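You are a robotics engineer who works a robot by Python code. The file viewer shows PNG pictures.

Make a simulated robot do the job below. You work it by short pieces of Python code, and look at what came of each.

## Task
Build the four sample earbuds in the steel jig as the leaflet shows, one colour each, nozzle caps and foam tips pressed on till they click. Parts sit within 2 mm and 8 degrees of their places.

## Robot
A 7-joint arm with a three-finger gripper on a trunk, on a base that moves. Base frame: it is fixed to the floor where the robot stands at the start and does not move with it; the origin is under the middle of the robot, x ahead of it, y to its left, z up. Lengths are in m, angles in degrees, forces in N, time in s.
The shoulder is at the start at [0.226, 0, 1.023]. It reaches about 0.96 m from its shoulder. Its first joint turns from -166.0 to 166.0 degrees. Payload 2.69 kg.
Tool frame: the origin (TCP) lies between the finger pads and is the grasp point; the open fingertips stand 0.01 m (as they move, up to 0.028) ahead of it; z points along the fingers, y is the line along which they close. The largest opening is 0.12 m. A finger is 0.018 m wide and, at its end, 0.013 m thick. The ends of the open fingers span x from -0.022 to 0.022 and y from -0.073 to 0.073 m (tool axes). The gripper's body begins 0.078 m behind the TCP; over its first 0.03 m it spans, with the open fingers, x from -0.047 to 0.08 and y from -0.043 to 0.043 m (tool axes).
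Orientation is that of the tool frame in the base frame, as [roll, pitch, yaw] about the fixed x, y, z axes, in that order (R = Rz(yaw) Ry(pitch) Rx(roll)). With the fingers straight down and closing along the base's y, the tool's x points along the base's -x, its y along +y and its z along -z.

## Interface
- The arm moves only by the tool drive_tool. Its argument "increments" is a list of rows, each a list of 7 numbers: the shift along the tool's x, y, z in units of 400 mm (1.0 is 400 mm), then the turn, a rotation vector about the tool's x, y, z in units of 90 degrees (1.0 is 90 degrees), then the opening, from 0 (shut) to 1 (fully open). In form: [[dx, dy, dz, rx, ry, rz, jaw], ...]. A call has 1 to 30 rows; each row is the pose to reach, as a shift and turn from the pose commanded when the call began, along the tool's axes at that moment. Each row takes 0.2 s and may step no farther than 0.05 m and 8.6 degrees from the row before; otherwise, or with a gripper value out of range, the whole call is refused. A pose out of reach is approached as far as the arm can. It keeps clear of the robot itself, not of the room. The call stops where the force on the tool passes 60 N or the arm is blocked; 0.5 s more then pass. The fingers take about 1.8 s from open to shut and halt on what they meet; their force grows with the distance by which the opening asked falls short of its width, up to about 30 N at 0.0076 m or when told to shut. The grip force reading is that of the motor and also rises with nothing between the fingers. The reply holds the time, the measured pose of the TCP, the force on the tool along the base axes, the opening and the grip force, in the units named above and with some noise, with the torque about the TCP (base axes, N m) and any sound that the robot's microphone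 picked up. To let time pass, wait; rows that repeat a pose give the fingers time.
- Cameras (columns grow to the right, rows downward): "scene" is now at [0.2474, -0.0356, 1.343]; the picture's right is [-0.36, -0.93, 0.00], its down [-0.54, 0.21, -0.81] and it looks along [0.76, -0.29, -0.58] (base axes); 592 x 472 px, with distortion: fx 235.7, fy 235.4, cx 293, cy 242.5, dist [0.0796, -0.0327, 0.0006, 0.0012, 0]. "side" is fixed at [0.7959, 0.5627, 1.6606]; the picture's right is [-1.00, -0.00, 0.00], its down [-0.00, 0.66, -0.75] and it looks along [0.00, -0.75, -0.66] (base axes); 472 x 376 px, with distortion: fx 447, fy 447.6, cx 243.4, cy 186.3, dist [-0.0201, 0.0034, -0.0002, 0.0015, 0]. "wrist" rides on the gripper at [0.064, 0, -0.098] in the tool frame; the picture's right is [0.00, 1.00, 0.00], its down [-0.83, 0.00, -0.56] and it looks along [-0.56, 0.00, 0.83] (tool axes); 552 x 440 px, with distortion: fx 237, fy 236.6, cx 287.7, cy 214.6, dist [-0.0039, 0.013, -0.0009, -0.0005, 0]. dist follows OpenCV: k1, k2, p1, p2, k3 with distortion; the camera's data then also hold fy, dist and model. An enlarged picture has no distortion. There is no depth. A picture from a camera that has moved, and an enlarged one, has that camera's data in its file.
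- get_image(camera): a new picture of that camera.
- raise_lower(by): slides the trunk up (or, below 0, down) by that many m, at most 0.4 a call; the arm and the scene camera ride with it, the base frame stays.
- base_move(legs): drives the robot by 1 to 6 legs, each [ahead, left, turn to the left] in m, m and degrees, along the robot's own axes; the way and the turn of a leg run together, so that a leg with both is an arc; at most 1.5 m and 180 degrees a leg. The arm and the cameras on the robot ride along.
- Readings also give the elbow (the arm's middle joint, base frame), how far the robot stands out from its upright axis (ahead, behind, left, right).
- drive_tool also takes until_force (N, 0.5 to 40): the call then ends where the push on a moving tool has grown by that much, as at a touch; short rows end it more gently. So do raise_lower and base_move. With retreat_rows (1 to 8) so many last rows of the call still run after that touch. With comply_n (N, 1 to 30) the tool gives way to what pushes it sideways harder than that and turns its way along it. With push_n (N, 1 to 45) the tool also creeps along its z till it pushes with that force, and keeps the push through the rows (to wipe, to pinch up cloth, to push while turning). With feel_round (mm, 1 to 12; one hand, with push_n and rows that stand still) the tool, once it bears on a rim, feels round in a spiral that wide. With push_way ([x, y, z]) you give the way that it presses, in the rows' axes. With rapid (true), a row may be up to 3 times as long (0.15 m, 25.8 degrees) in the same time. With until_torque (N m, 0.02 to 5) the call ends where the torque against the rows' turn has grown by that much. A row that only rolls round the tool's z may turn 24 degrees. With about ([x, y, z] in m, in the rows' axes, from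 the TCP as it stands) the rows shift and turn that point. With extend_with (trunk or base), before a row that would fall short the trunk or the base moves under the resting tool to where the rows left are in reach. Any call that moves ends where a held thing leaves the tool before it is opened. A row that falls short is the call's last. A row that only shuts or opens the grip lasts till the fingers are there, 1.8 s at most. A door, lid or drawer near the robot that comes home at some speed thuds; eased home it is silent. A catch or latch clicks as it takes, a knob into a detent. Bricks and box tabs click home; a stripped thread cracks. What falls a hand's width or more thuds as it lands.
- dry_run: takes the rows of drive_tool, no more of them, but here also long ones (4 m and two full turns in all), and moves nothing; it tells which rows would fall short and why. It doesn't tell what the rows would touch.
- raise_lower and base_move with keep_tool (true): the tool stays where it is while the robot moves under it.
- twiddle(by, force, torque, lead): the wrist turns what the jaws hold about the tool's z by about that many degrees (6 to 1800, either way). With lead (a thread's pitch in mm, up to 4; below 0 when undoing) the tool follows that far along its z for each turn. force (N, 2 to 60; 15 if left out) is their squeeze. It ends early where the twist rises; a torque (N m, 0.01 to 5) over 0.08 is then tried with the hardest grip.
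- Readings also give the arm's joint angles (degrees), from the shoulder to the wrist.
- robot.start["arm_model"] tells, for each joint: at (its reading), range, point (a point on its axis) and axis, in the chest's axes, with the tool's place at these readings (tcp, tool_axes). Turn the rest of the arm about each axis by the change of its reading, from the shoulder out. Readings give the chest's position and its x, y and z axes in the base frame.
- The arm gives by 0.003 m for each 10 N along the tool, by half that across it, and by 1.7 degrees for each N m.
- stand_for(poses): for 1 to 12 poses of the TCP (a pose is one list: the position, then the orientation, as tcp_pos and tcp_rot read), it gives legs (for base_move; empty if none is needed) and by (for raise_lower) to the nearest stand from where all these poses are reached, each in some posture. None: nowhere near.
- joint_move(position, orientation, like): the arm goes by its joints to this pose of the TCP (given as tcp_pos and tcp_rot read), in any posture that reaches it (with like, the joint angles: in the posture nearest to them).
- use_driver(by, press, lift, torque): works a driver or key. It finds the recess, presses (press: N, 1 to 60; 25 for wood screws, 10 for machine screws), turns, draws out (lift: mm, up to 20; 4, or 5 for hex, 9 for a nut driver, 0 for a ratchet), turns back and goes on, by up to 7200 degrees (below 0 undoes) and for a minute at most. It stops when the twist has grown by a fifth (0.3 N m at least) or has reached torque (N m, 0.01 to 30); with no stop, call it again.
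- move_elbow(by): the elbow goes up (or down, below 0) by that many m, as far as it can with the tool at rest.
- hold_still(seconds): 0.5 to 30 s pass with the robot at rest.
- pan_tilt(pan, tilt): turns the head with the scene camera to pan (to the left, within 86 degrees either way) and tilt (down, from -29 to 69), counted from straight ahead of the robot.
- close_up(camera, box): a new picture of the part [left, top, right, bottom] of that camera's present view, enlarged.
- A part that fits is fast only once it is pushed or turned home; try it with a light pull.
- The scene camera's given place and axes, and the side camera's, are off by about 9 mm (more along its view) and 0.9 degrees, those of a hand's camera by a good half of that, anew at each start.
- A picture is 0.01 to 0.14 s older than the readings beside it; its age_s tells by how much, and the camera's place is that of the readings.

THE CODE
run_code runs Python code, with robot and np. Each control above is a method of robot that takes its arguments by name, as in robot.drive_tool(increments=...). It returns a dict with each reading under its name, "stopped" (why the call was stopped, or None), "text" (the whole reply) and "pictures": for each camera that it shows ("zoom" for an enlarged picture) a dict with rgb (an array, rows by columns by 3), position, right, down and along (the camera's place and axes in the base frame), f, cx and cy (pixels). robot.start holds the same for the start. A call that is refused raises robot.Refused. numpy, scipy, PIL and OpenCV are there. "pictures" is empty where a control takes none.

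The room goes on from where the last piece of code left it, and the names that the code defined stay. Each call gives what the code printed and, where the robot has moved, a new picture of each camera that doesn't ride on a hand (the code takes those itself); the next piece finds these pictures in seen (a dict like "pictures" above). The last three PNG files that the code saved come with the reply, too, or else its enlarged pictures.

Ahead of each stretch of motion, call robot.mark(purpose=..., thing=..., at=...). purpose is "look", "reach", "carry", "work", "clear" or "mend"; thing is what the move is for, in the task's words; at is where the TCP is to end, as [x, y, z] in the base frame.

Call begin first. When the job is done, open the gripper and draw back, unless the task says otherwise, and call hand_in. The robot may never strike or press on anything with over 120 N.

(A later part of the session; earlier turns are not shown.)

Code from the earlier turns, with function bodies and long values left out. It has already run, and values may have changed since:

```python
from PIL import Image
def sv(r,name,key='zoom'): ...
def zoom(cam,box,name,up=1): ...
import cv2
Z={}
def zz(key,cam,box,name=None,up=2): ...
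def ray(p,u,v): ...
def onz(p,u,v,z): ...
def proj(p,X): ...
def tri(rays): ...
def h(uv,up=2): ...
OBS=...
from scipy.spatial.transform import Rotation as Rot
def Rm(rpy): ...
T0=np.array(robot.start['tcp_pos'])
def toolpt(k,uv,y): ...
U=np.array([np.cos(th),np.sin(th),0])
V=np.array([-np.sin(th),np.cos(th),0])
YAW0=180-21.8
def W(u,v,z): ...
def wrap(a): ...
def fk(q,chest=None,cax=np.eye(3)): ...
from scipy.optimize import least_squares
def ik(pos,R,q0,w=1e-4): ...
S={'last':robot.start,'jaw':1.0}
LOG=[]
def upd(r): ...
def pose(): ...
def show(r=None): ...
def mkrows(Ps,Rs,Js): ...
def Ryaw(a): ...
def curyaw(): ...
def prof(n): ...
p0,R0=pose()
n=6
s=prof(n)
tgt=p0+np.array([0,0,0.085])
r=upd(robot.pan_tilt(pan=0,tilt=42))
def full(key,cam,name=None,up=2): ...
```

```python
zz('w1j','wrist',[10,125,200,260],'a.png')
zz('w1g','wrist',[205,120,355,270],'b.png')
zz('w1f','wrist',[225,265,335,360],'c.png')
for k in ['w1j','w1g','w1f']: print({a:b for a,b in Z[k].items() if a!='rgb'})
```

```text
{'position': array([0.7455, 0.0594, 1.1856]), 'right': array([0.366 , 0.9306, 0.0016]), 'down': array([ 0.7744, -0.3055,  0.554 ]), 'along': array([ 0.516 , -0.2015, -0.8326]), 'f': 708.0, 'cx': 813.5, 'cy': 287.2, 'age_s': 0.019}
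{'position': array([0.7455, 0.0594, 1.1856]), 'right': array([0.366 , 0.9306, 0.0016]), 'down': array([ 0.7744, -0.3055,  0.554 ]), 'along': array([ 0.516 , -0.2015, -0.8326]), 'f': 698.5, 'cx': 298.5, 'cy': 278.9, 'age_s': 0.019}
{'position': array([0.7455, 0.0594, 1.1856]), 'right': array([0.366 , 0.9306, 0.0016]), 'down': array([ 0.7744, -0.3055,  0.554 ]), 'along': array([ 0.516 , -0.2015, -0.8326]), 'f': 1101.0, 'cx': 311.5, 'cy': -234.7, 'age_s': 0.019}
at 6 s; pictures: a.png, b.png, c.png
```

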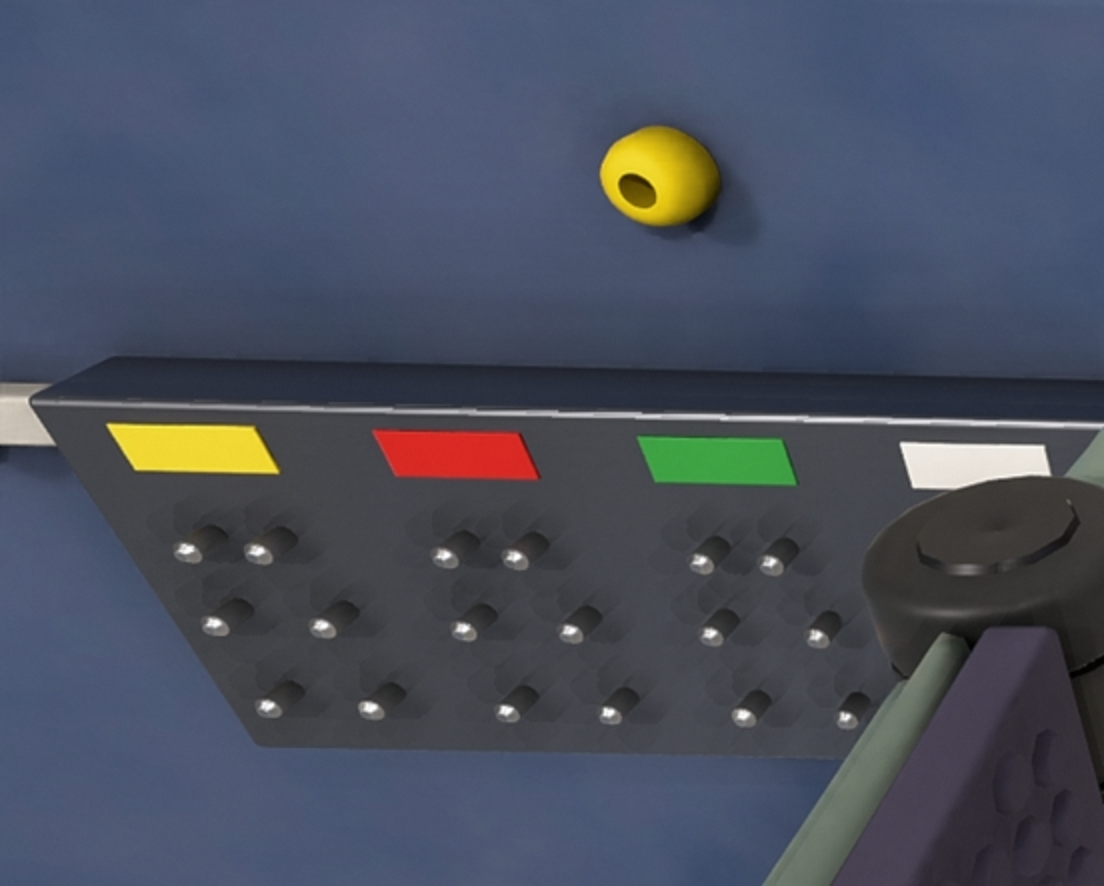

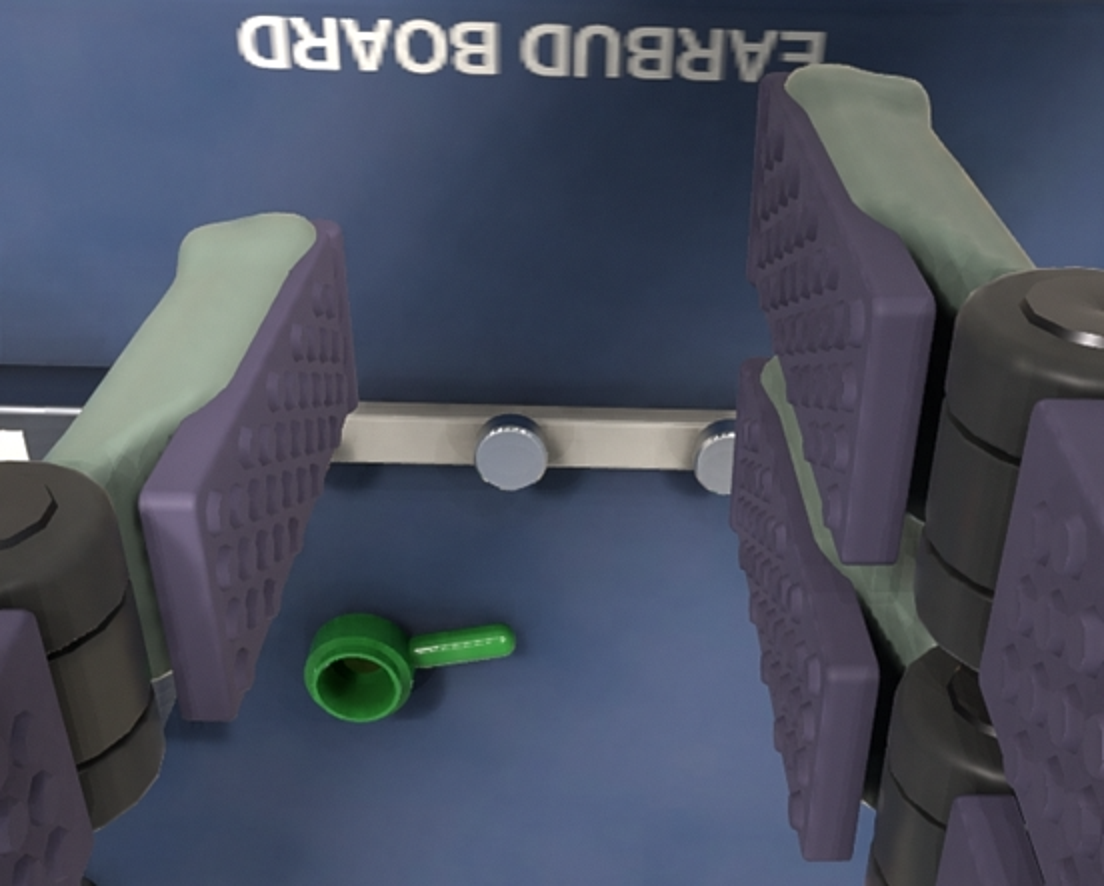

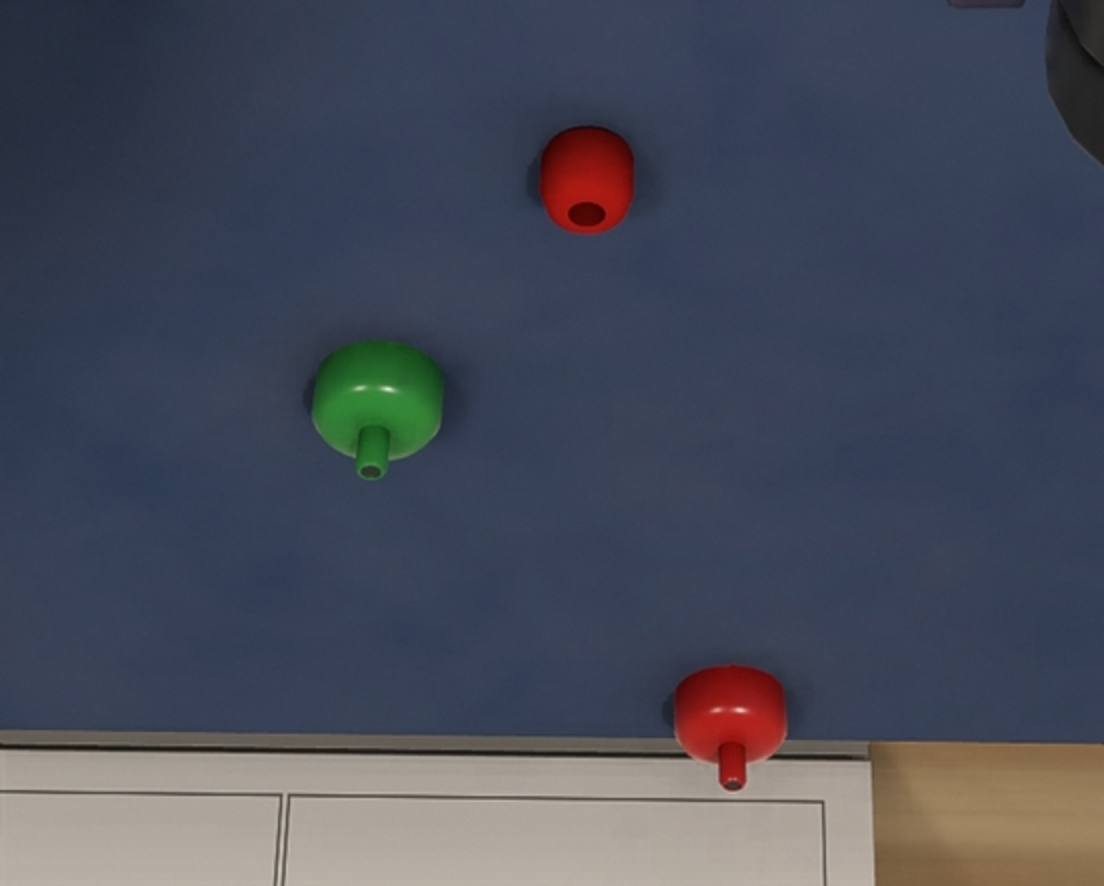

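```python
def add(k,c,uv): OBS.setdefault(k,[]).append((c,uv))
pj=[(191,334),(295,334),(174,410),(281,410),(178,477),(248,477),(429,335),(533,335),(420,411),(526,411),(430,478),(500,478),(669,336),(773,336),(666,412),(773,412),(683,479),(753,479),(910,337),(1014,337),(914,413),(1021,413),(937,480),(1007,480)]
for i in range(24): add('pin%d'%i,'s1j',pj[i])
for i,uv in {6:(846,719),7:(743,717),8:(817,637),9:(711,635),10:(771,565),11:(701,564),12:(610,714),13:(507,713),14:(570,632),15:(463,631),16:(513,559),17:(443,558),18:(370,709),19:(267,708),20:(321,627),21:(213,626),22:(256,553),23:(186,552)}.items(): add('pin%d'%i,'w1j',uv)
for k,c,uv in [('tip_w','s1j',(346,114)),('tip_y','s1j',(449,824)),('tip_y','w1j',(637,190)),('sh_w','s1r',(832,174)),('sh_y','s1r',(655,469)),('cap_w','s1r',(971,797)),
 ('drv0','s1r',(214,649)),('drv1','s1r',(451,650)),('drv2','s1r',(688,651)),('drv3','s1r',(925,652)),('st_w','s1r',(726,122)),('st_y','s1r',(813,530)),
 ('bat0','s1l',(231,549)),('bat2','s1l',(678,553)),('bat3','s1l',(904,555)),('tip_g','s1l',(146,767)),('tip_r','s1l',(822,11)),('sh_g','s1l',(935,329)),('st_g','s1l',(780,385)),
 ('cap_r','s1f',(131,261)),('cap_g','s1f',(282,458)),('cap_y','s1f',(1075,273)),('sh_r','s1f',(802,455)),('st_r','s1f',(816,420)),('tip_r','s1f',(98,615)),('tip_w','s1f',(576,665)),
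 ('bat2','w1g',(511,458)),('sh_g','w1g',(358,687)),('st_g','w1g',(500,641)),('tip_r','w1f',(587,213)),('cap_g','w1f',(371,471)),('cap_r','w1f',(733,785))]: add(k,c,uv)
LAB={'s1j':[[(136,558),(276,558),(270,598),(127,597)],[(392,559),(532,560),(529,599),(387,598)],[(648,560),(788,561),(788,600),(646,600)],[(905,561),(1046,562),(1050,602),(906,601)]],
 'w1j':[None,[(797,485),(654,482),(637,436),(782,439)],[(540,479),(396,477),(373,430),(520,433)],[(280,473),(136,471),(106,423),(253,426)]],
 'sj':[[(329,524),(425,524),(417,544),(319,544)],[(503,525),(599,525),(595,545),(497,545)],[(678,526),(775,526),(773,546),(674,546)],[(854,527),(952,527),(951,547),(852,547)]],
 'dj':[[(477,509),(513,455),(535,460),(500,515)],[(538,412),(570,362),(591,367),(560,418)],[(592,321),(623,273),(644,278),(614,326)],[(644,236),(674,190),(695,195),(665,240)]]}
for c,L in LAB.items():
    for i,q in enumerate(L):
        if q:
            for j in range(4): add('lab%d_%d'%(i,j),c,q[j])
def camof(k):
    p=Z[k]
    if p['position'][2]>1.6: return 'side'
    return 'scene' if p['position'][2]>1.3 else 'wrist'
CAL={'side':np.zeros(6),'scene':np.zeros(6),'wrist':np.zeros(6)}
def corr(p,c):
    R=np.stack([p['right'],p['down'],p['along']],1); u_,s_,vt=np.linalg.svd(R); R=u_@vt
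    R2=R@Rot.from_rotvec(c[3:]).as_matrix(); q=dict(p); q['position']=p['position']+R@c[:3]; q['right'],q['down'],q['along']=R2.T; return q
def C(k): return corr(Z[k],CAL[camof(k)])
def BA(fing=[],verbose=True):
    names=[k for k in OBS if len(OBS[k])>=2]
    X0=np.array([tri([ray(C(c),*h(uv)) for c,uv in OBS[k]])[0] for k in names])
    byc={}
    for i,k in enumerate(names):
        for c,uv in OBS[k]: byc.setdefault(c,[]).append((i,h(uv),0.3 if k.startswith(('st_','jig')) else 0.6 if k.startswith('pin') else 1.))
    groups=[[i for i,k in enumerate(names) if k.startswith(g)] for g in ('cap_','sh_','tip_','bat','drv','pin','lab')]
    def f(x):
        cal={'side':x[:6],'scene':x[6:12],'wrist':x[12:18]}; X=x[18:].reshape(-1,3); res=[]
        for c,L in byc.items():
            p=corr(Z[c],cal[camof(c)]); res.append(((proj(p,X[[l[0] for l in L]])-np.array([l[1] for l in L]))*np.array([l[2] for l in L])[:,None]/0.6).ravel())
        for g in groups: res.append((X[g,2]-X[g,2].mean())/0.0002)
        res.append(x[:6]/[.007,.007,.014,.012,.012,.012]);res.append(x[6:12]/[.007,.007,.014,.012,.012,.012]);res.append(x[12:18]/[.004,.004,.008,.007,.007,.007])
        return np.concatenate(res)
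    s=least_squares(f,np.r_[CAL['side'],CAL['scene'],CAL['wrist'],X0.ravel()],x_scale=0.001,loss='soft_l1')
    x=s.x; CAL['side'],CAL['scene'],CAL['wrist']=x[:6],x[6:12],x[12:18]
    cov=np.linalg.inv(s.jac.T@s.jac); sd=np.sqrt(np.diag(cov))
    print('rms',np.sqrt(np.mean(s.fun**2)))
    for i,k in enumerate(CAL): print(k,np.round(CAL[k][:3]*1000,1),np.round(np.degrees(CAL[k][3:]),2),'sd',np.round(sd[6*i:6*i+3]*1000,1),np.round(np.degrees(sd[6*i+3:6*i+6]),2))
    return dict(zip(names,x[18:].reshape(-1,3)))
P1=BA()
def uvz(X): return np.array([X@U,X@V,X[2]])
for k,X in P1.items():
    if not k.startswith('lab'): print(k,np.round(uvz(X)*1000,1))
print(np.round(uvz(P1['lab0_0'])*1000,1),np.round(uvz(P1['lab3_2'])*1000,1))
```

```text
rms 0.5473797859065369
side [ 4.4 -2.  -8.1] [-0.15 -0.01  0.39] sd [3.7 4.6 6.7] [0.11 0.11 0.07]
scene [ 9.4  1.  15.2] [ 0.96 -0.24  0.71] sd [4.5 3.8 4.7] [0.08 0.05 0.07]
wrist [2.7 2.2 9.5] [0.03 0.24 0.06] sd [4.5 3.3 4.6] [0.11 0.1  0.09]
cap_r [1064.7  357.5  983.7]
cap_g [974.7 300.6 983.6]
cap_y [1052.   109.   983.5]
cap_w [751.6 -38.3 983.7]
sh_r [978.4 178.  979.8]
sh_g [837.8 293.1 979.7]
sh_y [819.9 -12.9 979.8]
sh_w [891.5 -64.8 979.9]
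tip_r [923.1 332.7 978.5]
tip_g [752.3 388.9 978.5]
tip_y [744.6 194.4 978.4]
tip_w [903.9 224.7 978.5]
bat0 [792.1 392.3 979.2]
bat1 [791.3 358.5 979.1]
bat2 [790.4 322.5 979. ]
bat3 [789.5 287.2 979.1]
drv0 [784.4  64.1 978.9]
drv1 [783.5  28.1 978.9]
drv2 [782.8  -7.9 978.9]
drv3 [782.  -43.8 978.9]
st_r [1005.4  175.5  971.4]
st_g [833.1 319.3 971.7]
st_y [813.3 -38.6 971.7]
st_w [915.6 -54.6 971.9]
pin0 [834.5 242.9 989.4]
pin1 [834.2 225.5 989.4]
pin2 [817.1 243.2 989.4]
pin3 [816.9 225.8 989.4]
pin4 [802.6 240.4 989.4]
pin5 [802.4 229.4 989.4]
pin6 [833.4 202.9 989.4]
pin7 [833.  185.5 989.5]
pin8 [816.  203.1 989.4]
pin9 [815.8 185.9 989.4]
pin10 [801.7 200.3 989.4]
pin11 [801.5 189.3 989.4]
pin12 [832.5 162.8 989.4]
pin13 [832.2 145.5 989.4]
pin14 [815.2 163.1 989.4]
pin15 [814.9 145.8 989.4]
pin16 [800.7 160.1 989.5]
pin17 [800.6 149.2 989.5]
pin18 [831.5 122.7 989.4]
pin19 [831.2 105.4 989.4]
pin20 [814.3 123.  989.4]
pin21 [814.  105.7 989.5]
pin22 [799.8 120.1 989.5]
pin23 [799.7 109.1 989.4]
jigA [779.4 256.6 983.3]
jigB [775.9  92.8 983.5]
jigC [844.4  91.6 983.2]
jigD [848.2 256.1 983.2]
jigA0 [779.2 257.4 969.2]
[790.4 246.2 984.4] [779.4 104.  984.4]
at 6 s; pictures: none, as the robot has not moved
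```

```python
T1,R1=pose()
CT0=dict(position=R0.T@(Z['w0L']['position']-T0),right=R0.T@Z['w0L']['right'],down=R0.T@Z['w0L']['down'],along=R0.T@Z['w0L']['along'])
R0=Rm(robot.start['tcp_rot'])
print('start',R0.T@(Z['w0L']['position']-T0)); print('now',R1.T@(Z['w1g']['position']-T1),R1.T@Z['w1g']['right'],R1.T@Z['w1g']['down'],R1.T@Z['w1g']['along'])
def toolcam(k,pos=np.array([0.0642,0.0,-0.0990])):
    q=dict(Z[k]); q.update(position=pos,right=np.array([0,1.,0]),down=np.array([-0.831,0,-0.5562]),along=np.array([-0.5562,0,0.831])); return q
FO=[('w0L',(808,74),9,-1,0),('w0L',(890,308),-9,-1,0),('w0R',(352,50),22,1,0),('w0R',(291,243),4,1,0),('w0R',(267,319),-4,1,0),('w0R',(219,470),-22,1,0),
('w1g',(342,224),9,-1,1),('w1g',(358,405),-9,-1,1),('w1g',(761,76),22,1,1),('w1g',(747,275),4,1,1),('w1g',(741,362),-4,1,1),('w1g',(730,522),-22,1,1)]
def f(x):
    res=[]
    for k,uv,xx,sg,j in FO:
        p=corr(toolcam(k),np.r_[x[:3],x[3:6]])
        w=[0.12,0.0357][j]; z=[0.010,x[6]][j]
        cen={9:0,-9:0,22:13,4:13,-4:-13,-22:-13}[xx]
        X=np.array([(cen+(xx-cen)*(1+x[8]))/1000,sg*(w/2+x[7]),z])
        res+=list(proj(p,X)[0]-h(uv))
    return np.r_[res,(x[3:6]-CAL['wrist'][3:])/0.002]
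s=least_squares(f,np.r_[0,0,0,CAL['wrist'][3:],0.028,0,0],x_scale=0.001); print(np.round(s.x*1000,2),np.round(s.fun,1))
```

```text
start [ 0.0645  0.0011 -0.0997]
now [ 6.40918064e-02 -3.54286939e-05 -1.00388292e-01] [ 0.0040266   0.99997808 -0.00159297] [-0.83150972  0.00248189 -0.5554521 ] [-0.5553887   0.00356911  0.83163193]
[ 4.03  4.55 14.    0.94  5.38 -5.24 28.2   0.1  -8.84] [ 0.4  2.1 -0.2 -0.2  0.1 -0.4  0.1 -0.6 -0.1 -0.1  0.3 -1.1 -0.6 -0.5
  0.3 -0.1  0.1 -1.  -0.1  1.4 -0.1 -0.7 -0.3  0.5  0.2  0.6 -3.1]
at 6 s; pictures: none, as the robot has not moved
```

```python
# nominal (given) camera pose in the tool frame
CTp=np.array([0.0643,0.0005,-0.1000]); CTR=np.stack([[0.0038,1,-0.0007],[-0.8313,0.0027,-0.5558],[-0.5558,0.0027,0.8313]],1); u_,s_,vt=np.linalg.svd(CTR); CTR=u_@vt
def toolof(k):
    p=corr(Z[k],np.zeros(6)); Rc=np.stack([p['right'],p['down'],p['along']],1); R=Rc@CTR.T; return p['position']-R@CTp,R
FO2=[(k,k,uv,xx,sg,j) for k,uv,xx,sg,j in FO]+[('s1l','w1g',(210,383),-22,1,1),('s1l','w1g',(147,494),-4,1,1),('s1l','w1g',(121,545),4,1,1),('s1l','w1g',(50,669),22,1,1)]
def BA(verbose=True):
    names=[k for k in OBS if len(OBS[k])>=2]
    X0=np.array([tri([ray(C(c),*h(uv)) for c,uv in OBS[k]])[0] for k in names])
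    byc={}
    for i,k in enumerate(names):
        for c,uv in OBS[k]: byc.setdefault(c,[]).append((i,h(uv),0.3 if k.startswith(('st_','jig')) else 0.6 if k.startswith('pin') else 1.))
    groups=[[i for i,k in enumerate(names) if k.startswith(g)] for g in ('cap_','sh_','tip_','bat','drv','pin','lab')]
    TO={k:toolof(k) for k in set(o[1] for o in FO2)}
    def f(x):
        cal={'side':x[:6],'scene':x[6:12],'wrist':x[12:18]}; X=x[20:].reshape(-1,3); res=[]; pc={}
        for c,L in byc.items():
            p=pc[c]=corr(Z[c],cal[camof(c)]); res.append(((proj(p,X[[l[0] for l in L]])-np.array([l[1] for l in L]))*np.array([l[2] for l in L])[:,None]/0.6).ravel())
        for g in groups: res.append((X[g,2]-X[g,2].mean())/0.0002)
        res.append(x[:6]/[.007,.007,.014,.012,.012,.012]);res.append(x[6:12]/[.007,.007,.014,.012,.012,.012]);res.append(x[12:18]/[.004,.004,.008,.007,.007,.007])
        for c,tk,uv,xx,sg,j in FO2:
            if c not in pc: pc[c]=corr(Z[c],cal[camof(c)])
            t,R=TO[tk]; Xt=np.array([xx/1000,sg*([0.12,0.0357][j]/2),[0.010,x[18]][j]])
            res.append((proj(pc[c],t+R@Xt)[0]-h(uv))/1.2)
        res.append([x[19]])
        return np.concatenate(res)
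    s=least_squares(f,np.r_[CAL['side'],CAL['scene'],CAL['wrist'],0.028,0,X0.ravel()],x_scale=0.001,loss='soft_l1')
    x=s.x; CAL['side'],CAL['scene'],CAL['wrist']=x[:6],x[6:12],x[12:18]
    cov=np.linalg.inv(s.jac.T@s.jac); sd=np.sqrt(np.diag(cov))
    print('rms',np.sqrt(np.mean(s.fun**2)),'tipz',x[18],np.round(s.fun[-33:-1],1))
    for i,k in enumerate(CAL): print(k,np.round(CAL[k][:3]*1000,1),np.round(np.degrees(CAL[k][3:]),2),'sd',np.round(sd[6*i:6*i+3]*1000,1),np.round(np.degrees(sd[6*i+3:6*i+6]),2))
    return dict(zip(names,x[20:].reshape(-1,3)))
P1=BA()
pins=np.array([P1['pin%d'%i] for i in range(24)]); d=pins[18:24].mean(0)-pins[0:6].mean(0); HD=np.degrees(np.arctan2(d[1],d[0]))+90; print(HD,np.linalg.norm(d)/3)
th=np.radians(HD);U=np.array([np.cos(th),np.sin(th),0]);V=np.array([-np.sin(th),np.cos(th),0]); YAW0=180+HD
for k,X in P1.items():
    if not k.startswith(('lab','pin')): print(k,np.round(uvz(X)*1000,1))
for i in range(4): print('nest',i,np.round(uvz(pins[6*i:6*i+4].mean(0))*1000,1),np.round((np.array([uvz(x) for x in pins[6*i:6*i+6]])-uvz(pins[6*i:6*i+4].mean(0)))[:,:2]*1000,1).tolist())
print(np.round(uvz(P1['lab0_0'])*1000,1),np.round(uvz(P1['lab3_2'])*1000,1))
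def zat(k,X,half,name=None,cam=None,up=2,key=None):
    # enlarge round the 3-D point X
    cam=cam or camof(k); p=C(k); uv=proj(p,X)[0]; hw=half*p['f']/((X-p['position'])@p['along'])
    H,Wd=p['rgb'].shape[:2]; hw=max(hw,H/12)
    return zz(key,cam,[float(max(0,uv[0]-hw*Wd/H)),float(max(0,uv[1]-hw)),float(min(Wd,uv[0]+hw*Wd/H)),float(min(H,uv[1]+hw))],name,up)
```

```text
rms 0.5788314831719877 tipz 0.028128606921249515 [ 0.3  1.3  0.3  0.3  0.6 -0.9  0.2 -0.2  0.2 -0.4  0.3 -0.7 -0.2 -0.9
  0.7  0.2 -0.1 -1.6 -0.3  1.3 -0.2 -1.  -0.4  0.6 -0.1  0.1  1.  -0.6
  0.1 -0.4  1.5 -1.1]
side [ 0.4 -0.2 -3. ] [-0.1  -0.07  0.33] sd [1.6 1.6 1.2] [0.1  0.1  0.05]
scene [ 8.5 -1.2 21.3] [ 0.87 -0.23  0.65] sd [0.4 0.3 0.5] [0.04 0.03 0.05]
wrist [ 3.6  3.8 15.1] [-0.13  0.09 -0.14] sd [0.2 0.2 0.2] [0.08 0.08 0.06]
-23.04680299708994 0.039994866291283585
cap_r [1060.7  381.1  981.3]
cap_g [972.2 322.4 981.3]
cap_y [1053.7  132.9  981.2]
cap_w [757.7 -21.  981.4]
sh_r [978.6 200.1 977.6]
sh_g [835.7 311.8 977.5]
sh_y [825.1   6.  977.6]
sh_w [897.7 -44.2 977.6]
tip_r [919.8 353.2 976.3]
tip_g [748.3 405.4 976.4]
tip_y [745.1 211.3 976.2]
tip_w [903.3 245.1 976.2]
bat0 [787.9 409.7 977. ]
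bat1 [787.8 376.  977. ]
bat2 [787.8 340.1 976.9]
bat3 [787.8 304.9 977. ]
drv0 [787.9  82.1 976.7]
drv1 [787.9  46.1 976.8]
drv2 [788.   10.2 976.7]
drv3 [788.  -25.7 976.7]
st_r [1005.7  198.2  969. ]
st_g [830.4 337.8 969.5]
st_y [819.2 -19.8 969.5]
st_w [921.6 -33.5 969.7]
jigA [778.4 274.1 981.2]
jigB [778.8 110.6 981.3]
jigC [847.1 110.9 981. ]
jigD [847.  275.1 981. ]
jigA0 [778.1 274.9 967.1]
nest 0 [825.  252.9 987.3] [[8.6, 8.7], [8.7, -8.7], [-8.8, 8.7], [-8.6, -8.7], [-23.2, 5.5], [-23.0, -5.5]]
nest 1 [824.9 213.  987.3] [[8.6, 8.7], [8.6, -8.7], [-8.7, 8.6], [-8.5, -8.7], [-23.0, 5.5], [-22.9, -5.6]]
nest 2 [825.  173.1 987.3] [[8.5, 8.7], [8.7, -8.6], [-8.7, 8.6], [-8.6, -8.7], [-23.1, 5.3], [-23.0, -5.6]]
nest 3 [825.  133.  987.3] [[8.5, 8.7], [8.6, -8.6], [-8.7, 8.6], [-8.5, -8.7], [-23.0, 5.4], [-22.9, -5.6]]
[789.6 264.  982.3] [781.9 121.8 982.3]
at 6 s; pictures: none, as the robot has not moved
```

```python
def circ(X,r,z,n=72,R=None):
    a=np.linspace(0,2*np.pi,n,endpoint=False); return np.stack([X[0]+r*np.cos(a),X[1]+r*np.sin(a),np.full(n,z)],1)
def crop(k,X,half,size=560,curves=(),dots=True):
    p=C(k); uv=proj(p,X)[0]; hw=half*p['f']/((X-p['position'])@p['along']); sc=size/(2*hw)
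    M=np.array([[sc,0,size/2-sc*uv[0]],[0,sc,size/2-sc*uv[1]]])
    im=cv2.warpAffine(np.ascontiguousarray(p['rgb']),M,(size,size),flags=cv2.INTER_CUBIC)
    cols=[(255,0,255),(0,255,255),(255,255,255),(255,128,0),(0,128,255),(128,255,0)]
    for i,cv_ in enumerate(curves):
        for q in proj(p,cv_)*sc+M[:,2]:
            cv2.circle(im,(int(round(q[0]*16)),int(round(q[1]*16))),18,cols[i%6],-1,cv2.LINE_AA,4)
    return im
def grid(ims,name,nc=2):
    while len(ims)%nc: ims=ims+[np.zeros_like(ims[0])]
    Image.fromarray(np.vstack([np.hstack(ims[i:i+nc]) for i in range(0,len(ims),nc)])).save(name)
ZM=0.9666
def mod(X,L,z0=ZM,n=36): return [circ(X,r/1000,z0+z/1000,n) for r,z in L]
SH=[(7,11),(8,11),(9.7,8.3),(9.7,0)]
ims=[]
for k,n in [('s1r','sh_y'),('s1r','sh_w'),('w1g','sh_g'),('d1','sh_y')]:
    ims.append(crop(k,P1[n]-[0,0,.005],0.016,curves=mod(P1[n],SH)))
grid(ims,'a.png')
CP=[(2,14.7),(2,9),(9.7,6),(9.7,0)]; TP=[(2.4,9.7),(6.6,4),(6,0)]
ims=[crop('s1r',P1['cap_w']-[0,0,.007],0.016,curves=mod(P1['cap_w'],CP)),crop('w1f',P1['cap_g']-[0,0,.007],0.016,curves=mod(P1['cap_g'],CP)),
crop('s1j',P1['tip_y']-[0,0,.005],0.012,curves=mod(P1['tip_y'],TP)),crop('w1f',P1['tip_r']-[0,0,.005],0.012,curves=mod(P1['tip_r'],TP))]
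grid(ims,'b.png')
BT=[(6,10.3),(6,6)]
ims=[crop('s1r',P1['drv0']-[0,0,.003],0.012,curves=mod(P1['drv0'],BT)),crop('s1l',P1['bat3']-[0,0,.003],0.012,curves=mod(P1['bat3'],BT)),
crop('d1',P1['drv0']-[0,0,.003],0.012,curves=mod(P1['drv0'],BT)),crop('s1j',P1['pin17']-[0,0,.003],0.008,curves=mod(P1['pin17'],[(2,14.8),(2,19),(1,21)],n=18))]
grid(ims,'c.png')
```

```text
at 6 s; pictures: a.png, b.png, c.png
```

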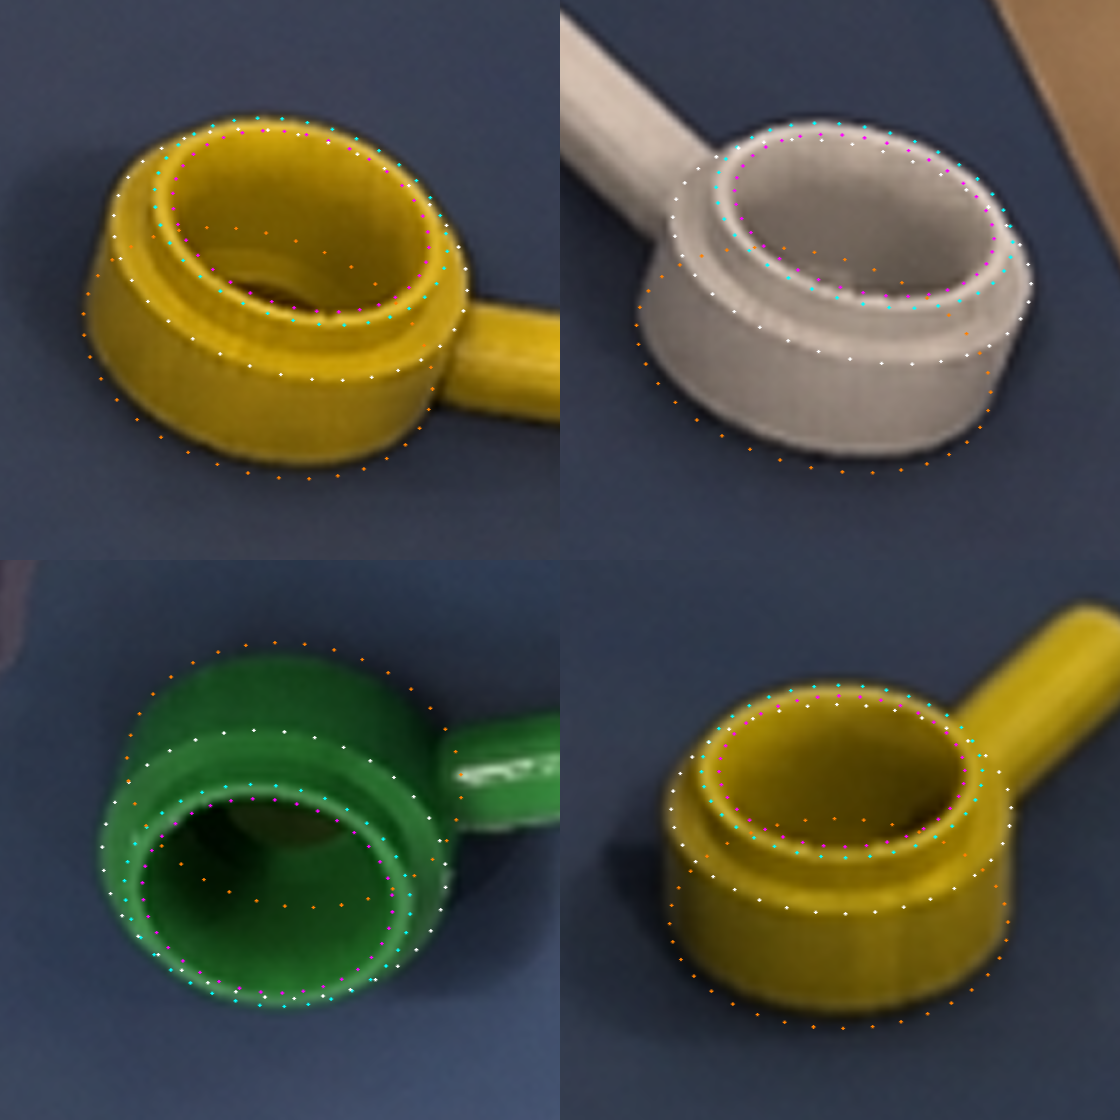

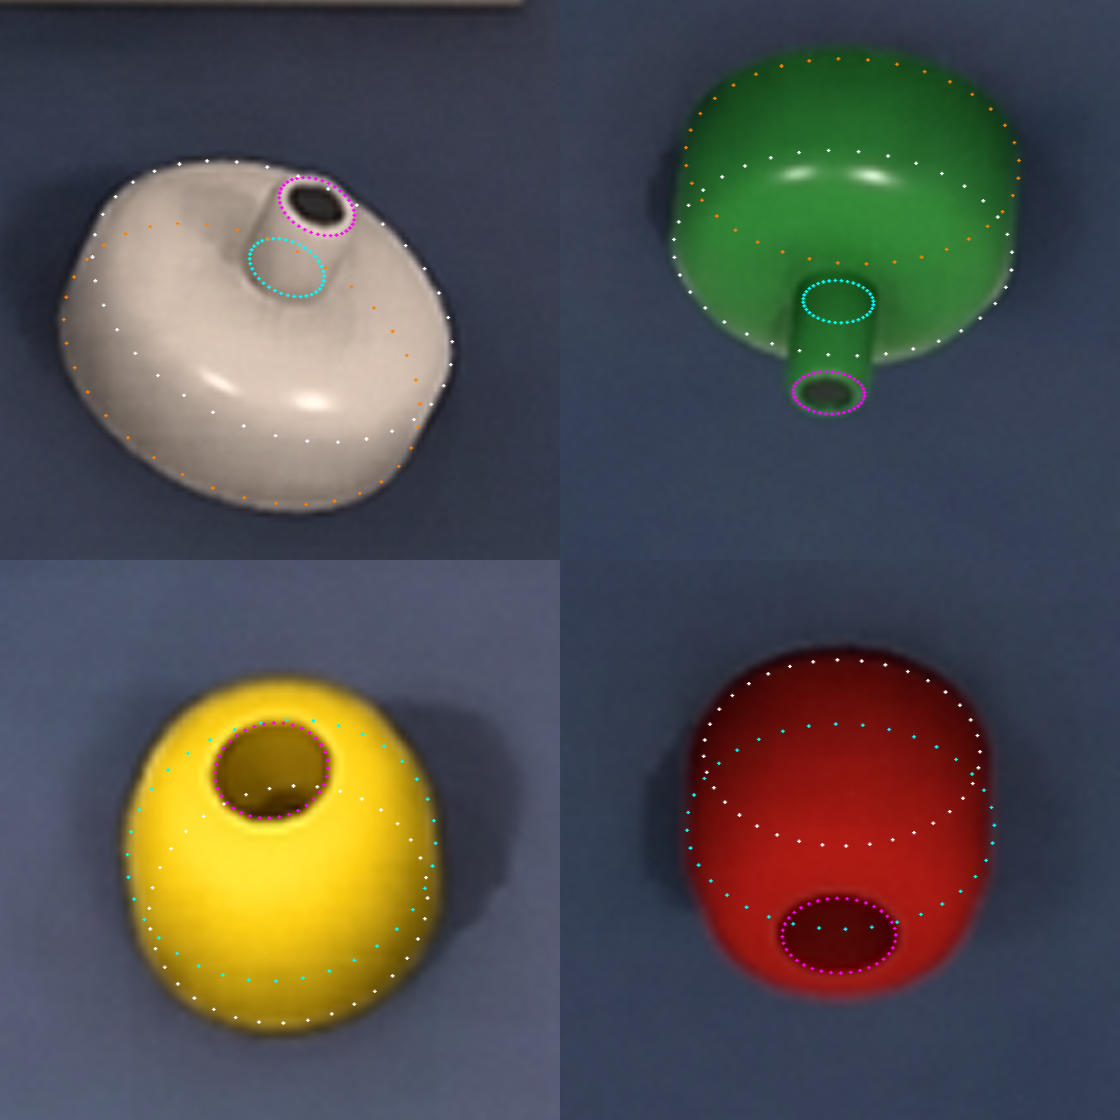

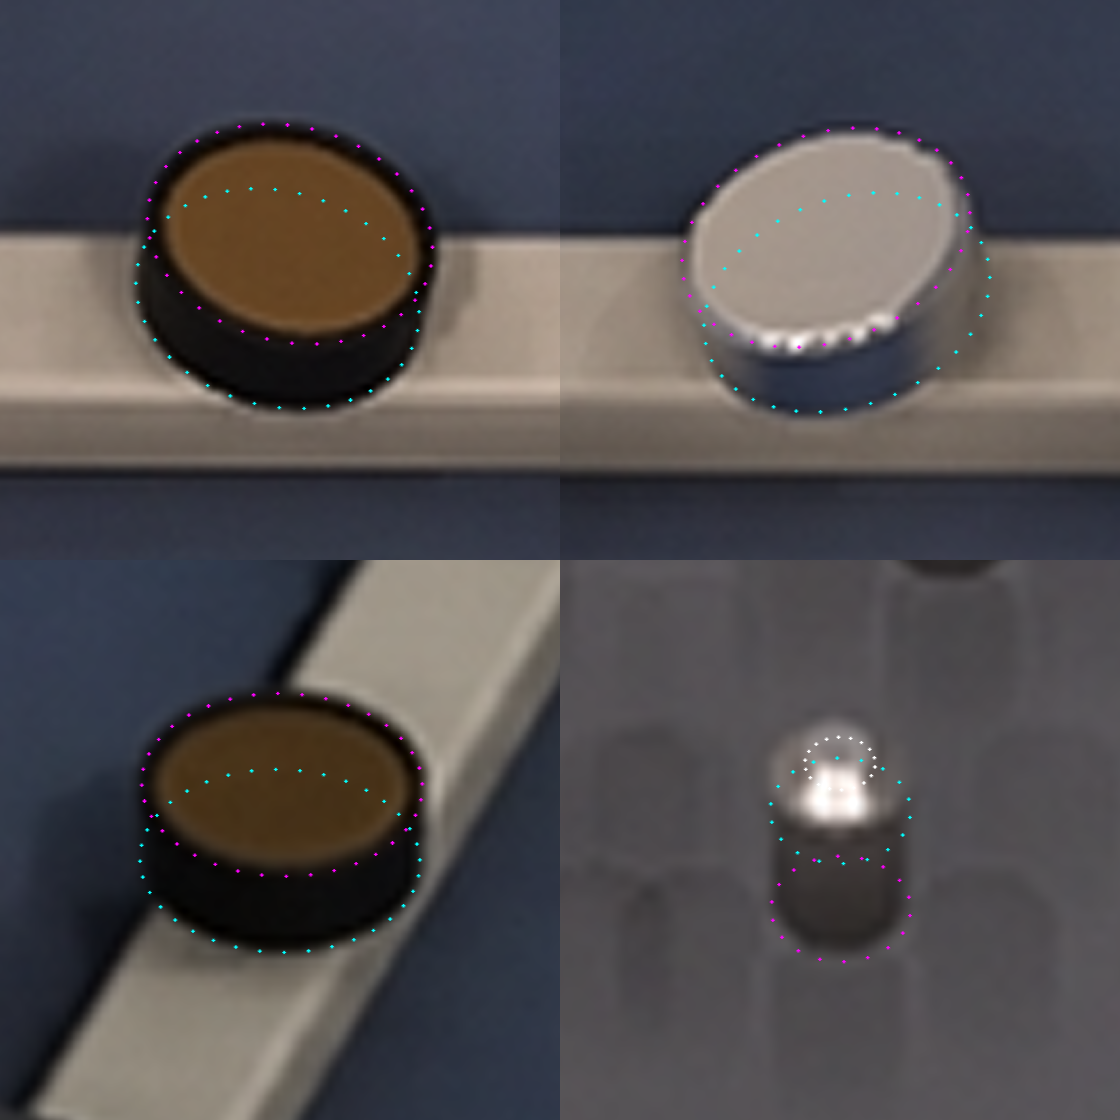

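```python
ZM=0.9655; ZJ=0.9816; TIP=0.028
def bez(P,n=400):
    P=np.array(P); t=np.linspace(0,1,n)[:,None]; from math import comb
    m=len(P)-1; return sum(comb(m,i)*(1-t)**(m-i)*t**i*P[i] for i in range(m+1))
def plan(ctrl,yaw1,jaw1=None,yaw0=None,vmax=0.040,jawspan=(0.15,0.7),yawspan=(0.0,1.0),nmin=3):
    p0,R0=pose(); y0=S.get('yaw',0.0) if yaw0 is None else yaw0
    y0=y0+wrap(curyaw()-y0)
    B=bez([p0]+list(ctrl)); L=np.r_[0,np.cumsum(np.linalg.norm(np.diff(B,axis=0),axis=1))]
    t=np.linspace(0,1,len(B)); 
    # progress blends the curve's own parameter (slow at both ends) and its length
    g=0.5*t+0.5*L/max(L[-1],1e-9)
    j0=S['jaw']; j1=j0 if jaw1 is None else jaw1/0.12
    tilt=Rot.from_matrix(Ryaw(y0).T@R0).as_rotvec()
    for n in range(nmin,61):
        s=prof(n) if abs(yaw1-y0)<100 else 0.8*np.linspace(0,1,n+1)[1:]+0.2*prof(n)
        Ps=np.stack([np.interp(s,g,B[:,i]) for i in range(3)],1)
        fy=np.clip((s-yawspan[0])/(yawspan[1]-yawspan[0]),0,1); ys=y0+(yaw1-y0)*fy
        if np.linalg.norm(np.diff(np.vstack([p0,Ps]),axis=0),axis=1).max()<=vmax and np.abs(np.diff(np.r_[y0,ys])).max()<=8.3: break
    Rs=[Ryaw(y)@Rot.from_rotvec(tilt*(1-x)).as_matrix() for y,x in zip(ys,s)]
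    Js=[j1 if x>jawspan[0] else j0 for x in s]
    return Ps,Rs,Js,yaw1,j1
def run(pl,dry=True,**kw):
    Ps,Rs,Js,y1,j1=pl; rows=mkrows(Ps,Rs,Js); assert len(rows)<=30,len(rows)
    if dry:
        d=robot.dry_run(increments=rows); S['dry']=d['text']
        if 'short' in d['text'] and 'no row' not in d['text'].lower(): print('DRY:',d['text']); raise RuntimeError('dry run')
    r=upd(robot.drive_tool(increments=rows,**kw)); S['yaw']=y1; S['jaw']=j1; show(r); return r
def L3(X): return [round(float(x),4) for x in X]
def ang(d): return np.degrees(np.arctan2(d@V,d@U))
UP=np.array([0,0,1.])
S['yaw']=0.
yg=ang(P1['st_g']-P1['sh_g'])-180; print(yg)
H=np.r_[P1['sh_g'][:2],0.9776+0.016+TIP]
pl=plan([H+UP*0.04,H],yg,0.030)
print(len(pl[0])); d=robot.dry_run(increments=mkrows(*pl[:3])); print(d['text'])
```

```text
-78.31480634828647
12
every row is in reach
at 6 s; pictures: scene, side
```

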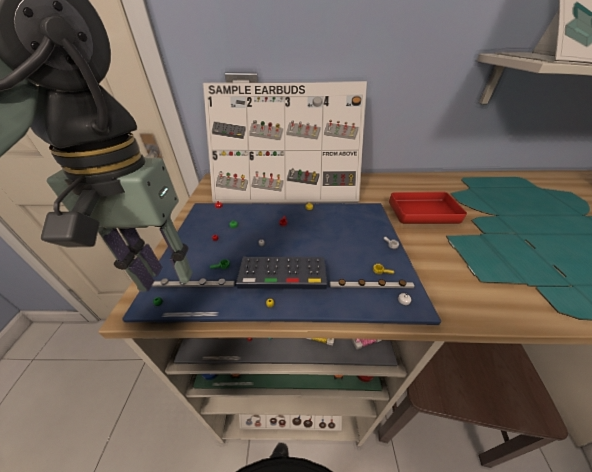

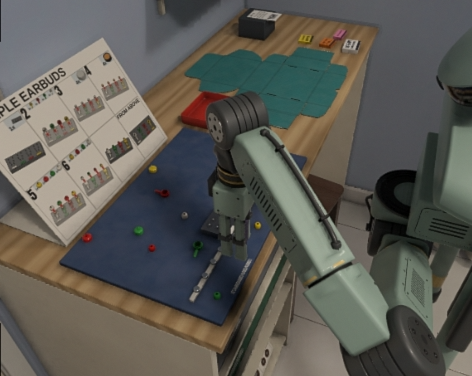

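```python
def run(pl,dry=True,**kw):
    Ps,Rs,Js,y1,j1=pl; rows=mkrows(Ps,Rs,Js); assert len(rows)<=30,len(rows)
    if dry:
        d=robot.dry_run(increments=rows); S['dry']=d['text']
        if 'every row is in reach' not in d['text']: print('DRY:',d['text']); raise RuntimeError('dry run')
    r=upd(robot.drive_tool(increments=rows,**kw)); S['yaw']=y1; S['jaw']=j1; show(r); return r
robot.mark(purpose='reach',thing='green earbud shell',at=L3(np.r_[H[:2],ZM+0.0055+TIP]))
r=run(pl,dry=False); print(r['joint angles'],r['elbow'],np.round((pose()[0]-H)*1000,1),curyaw())
full('w2','wrist')
zz('w2c','wrist',[205,120,355,270],'a.png')
full('s2','scene')
zat('s2',P1['sh_g']+UP*0.01,0.04,'b.png',key='s2c')
t,R=toolof('w2c'); print(np.round((t-pose()[0])*1000,1),np.round(np.degrees(Rot.from_matrix(pose()[1].T@R).as_rotvec()),2))
SH=[(7,12.1),(8,12.1),(10,9.3)]
def padpts(k,w,zt=TIP):
    t,R=toolof(k); return np.array([t+R@np.array([x/1000,s*w/2,zt]) for x,s in [(9,-1),(-9,-1),(22,1),(4,1),(-4,1),(-22,1)]])
grid([crop('w2c',P1['sh_g'],0.03,size=900,curves=mod(P1['sh_g'],SH,ZM)+[padpts('w2c',r['grip_width'])])],'c.png',1)
```

```text
t 8.7 uvz [0.8369 0.3124 1.0224] rot [-179.8, -0.2, 78.7] F [0.6, 0.3, 0.0] T [-0.02, 0.02, 0.01] w 0.0296 gf 0.1 stop None ["joints allow a turn about the tool's z of: [130.0, -30.0]"]
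[-79.7, 107.5, 64.6, 112.0, -116.7, -105.8, 39.6] [0.7004, 0.2451, 1.1477] [1.3 0.  0.8] -78.25319700291006
[-0.4  1.4 -0.4] [ 0.09 -0.05 -0.11]
at 9 s; pictures: scene, side, a.png, b.png, c.png
```

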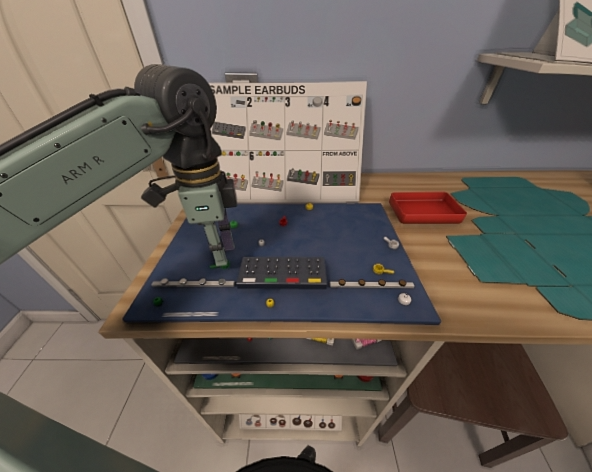

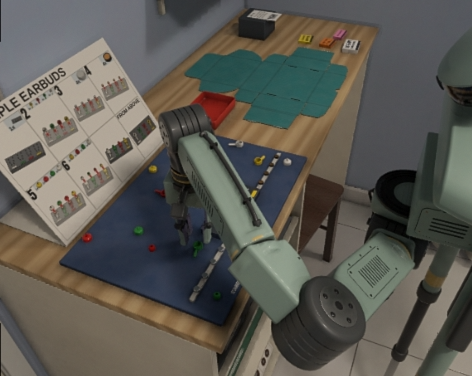

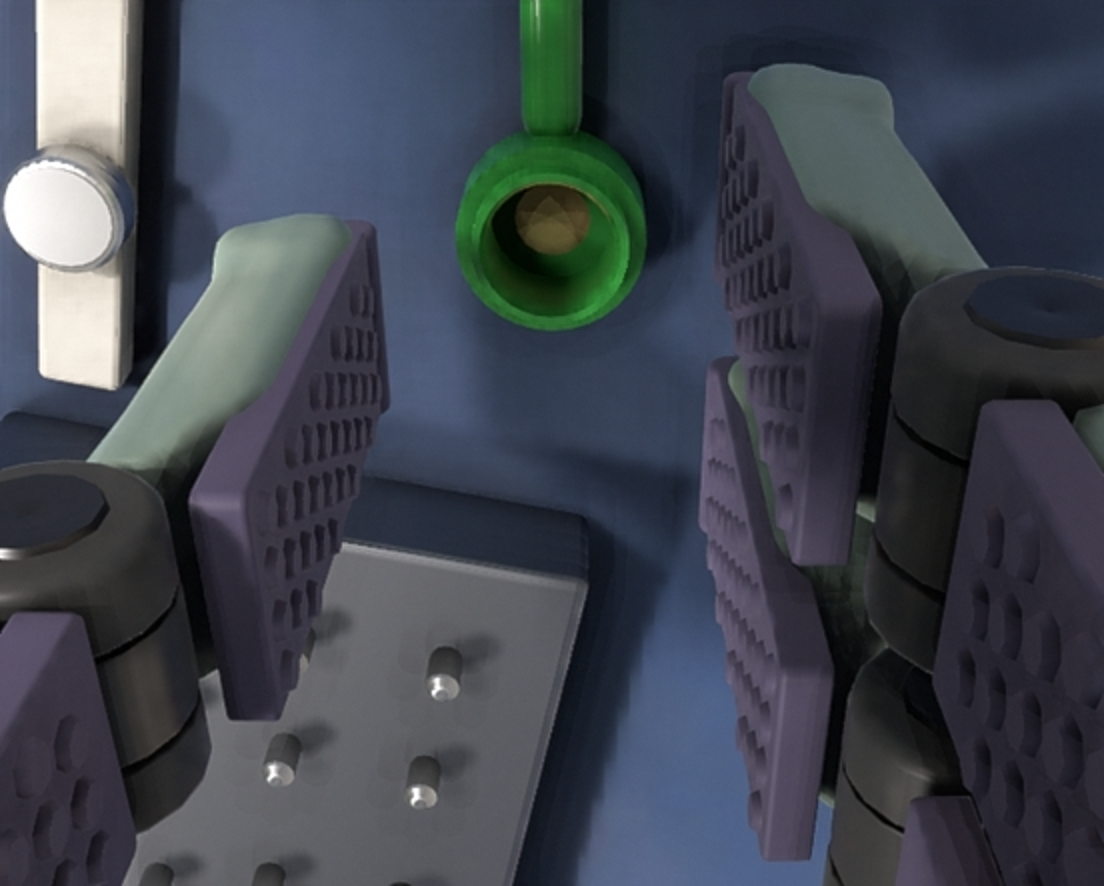

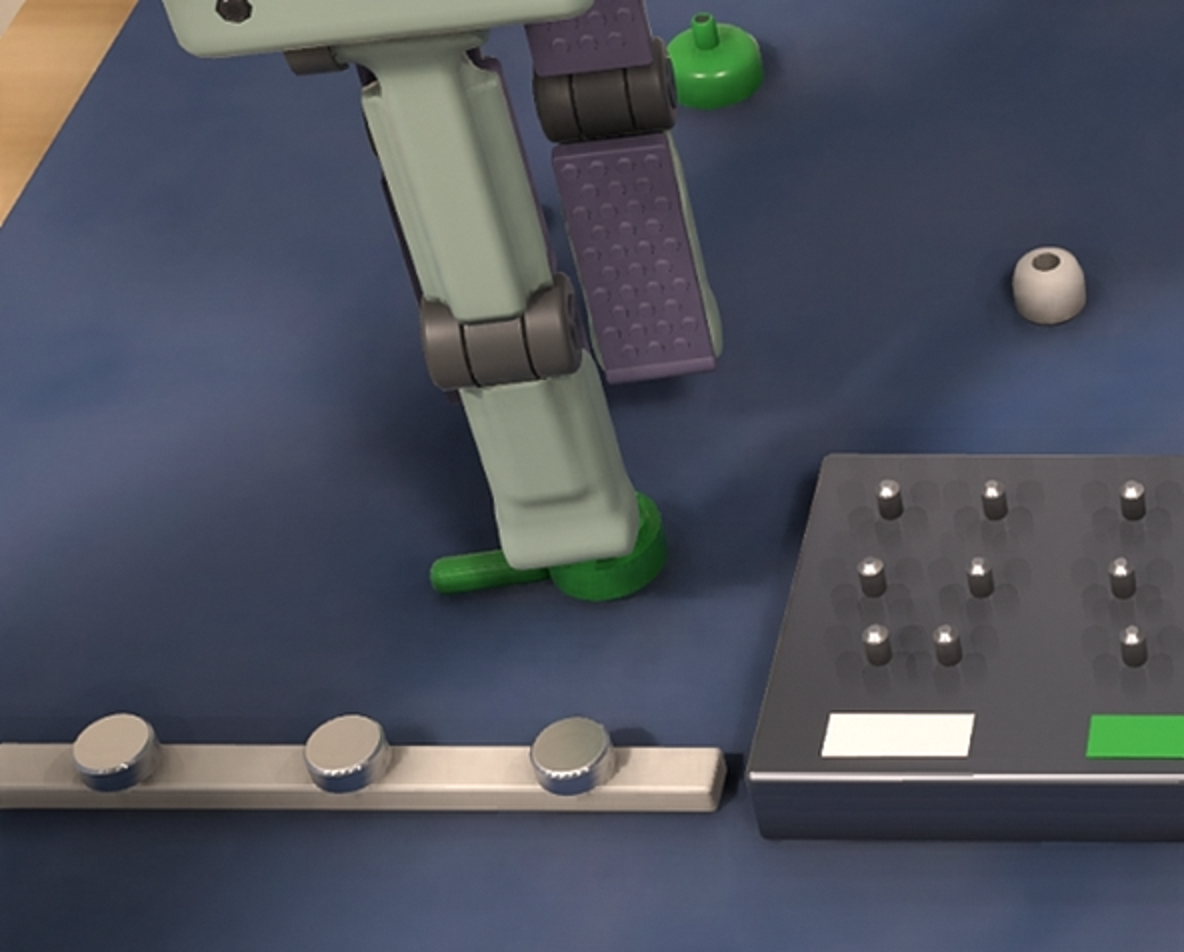

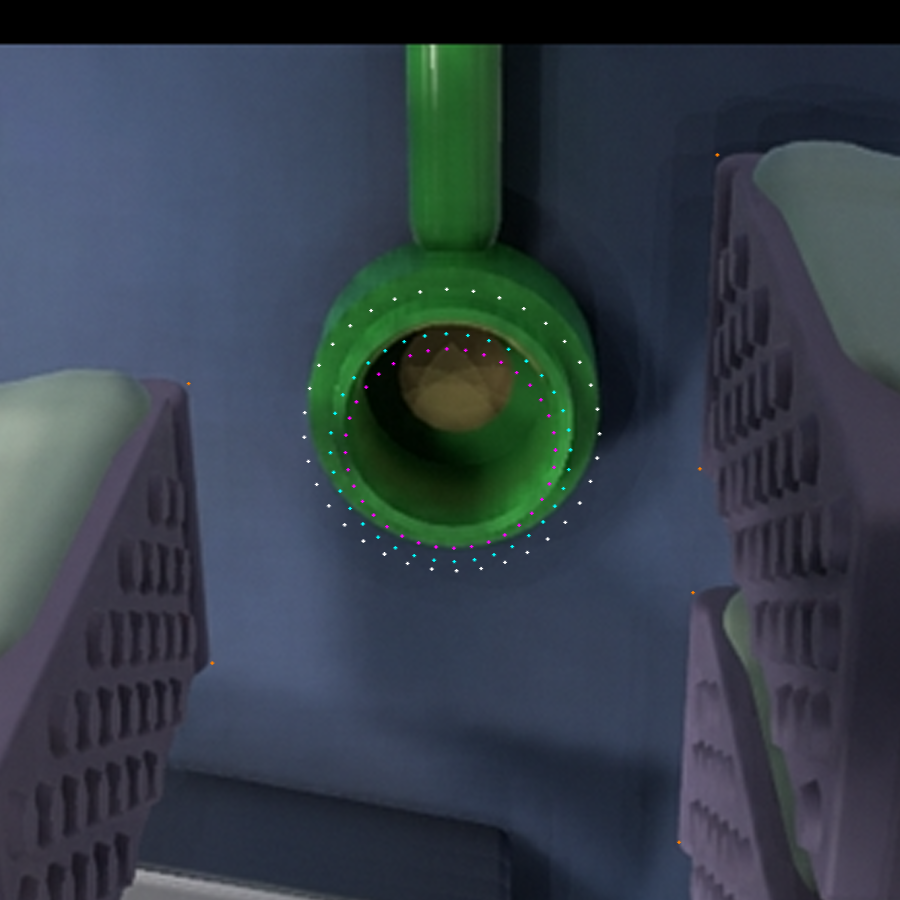

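```python
d=robot.dry_run(increments=[[0,0,0,0,0,0,0.25]]); print(d.keys())
for k in ['w2','w2c']: print({a:b for a,b in Z[k].items() if a!='rgb'})
print(S['last']['tcp_pos'],S['last']['tcp_rot'])
q=S['last']['joint angles']; t,R,_=fk(q); ca=np.array(S['last']['chest axes']); print(S['last']['chest position'],ca, np.array(S['last']['chest position'])+ca@t)
Image.fromarray(Z['w2']['rgb']).resize((1104,880),Image.BICUBIC).save('a.png')
zz('w2p','wrist',[205,205,345,345],'b.png')
zz('w2b','wrist',[130,20,310,190],'c.png')
```

```text
dict_keys(['stopped', 'text', 'every row is in reach', 'pictures'])
{'position': array([0.9054, 0.0238, 1.1222]), 'right': array([ 0.9817, -0.1903, -0.0043]), 'down': array([-0.1561, -0.818 ,  0.5536]), 'along': array([-0.1088, -0.5428, -0.8328]), 'f': 237.0, 'cx': 287.7, 'cy': 214.6, 'fy': 236.6, 'dist': array([-0.0039,  0.013 , -0.0009, -0.0005,  0.    ]), 'model': 'radial', 'age_s': 0.039}
{'position': array([0.9054, 0.0238, 1.1222]), 'right': array([ 0.9817, -0.1903, -0.0043]), 'down': array([-0.1561, -0.818 ,  0.5536]), 'along': array([-0.1088, -0.5428, -0.8328]), 'f': 698.5, 'cx': 298.5, 'cy': 278.9, 'age_s': 0.039}
[0.8924, -0.0402, 1.0224] [-179.8, -0.2, 78.7]
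[0.4017, 0.0136, 1.0234] [[ 9.290e-01 -3.701e-01  1.000e-04]
 [ 3.701e-01  9.290e-01  0.000e+00]
 [-1.000e-04  0.000e+00  1.000e+00]] [0.79277609 0.31189684 1.02187739]
at 9 s; pictures: scene, side, a.png, b.png, c.png
```

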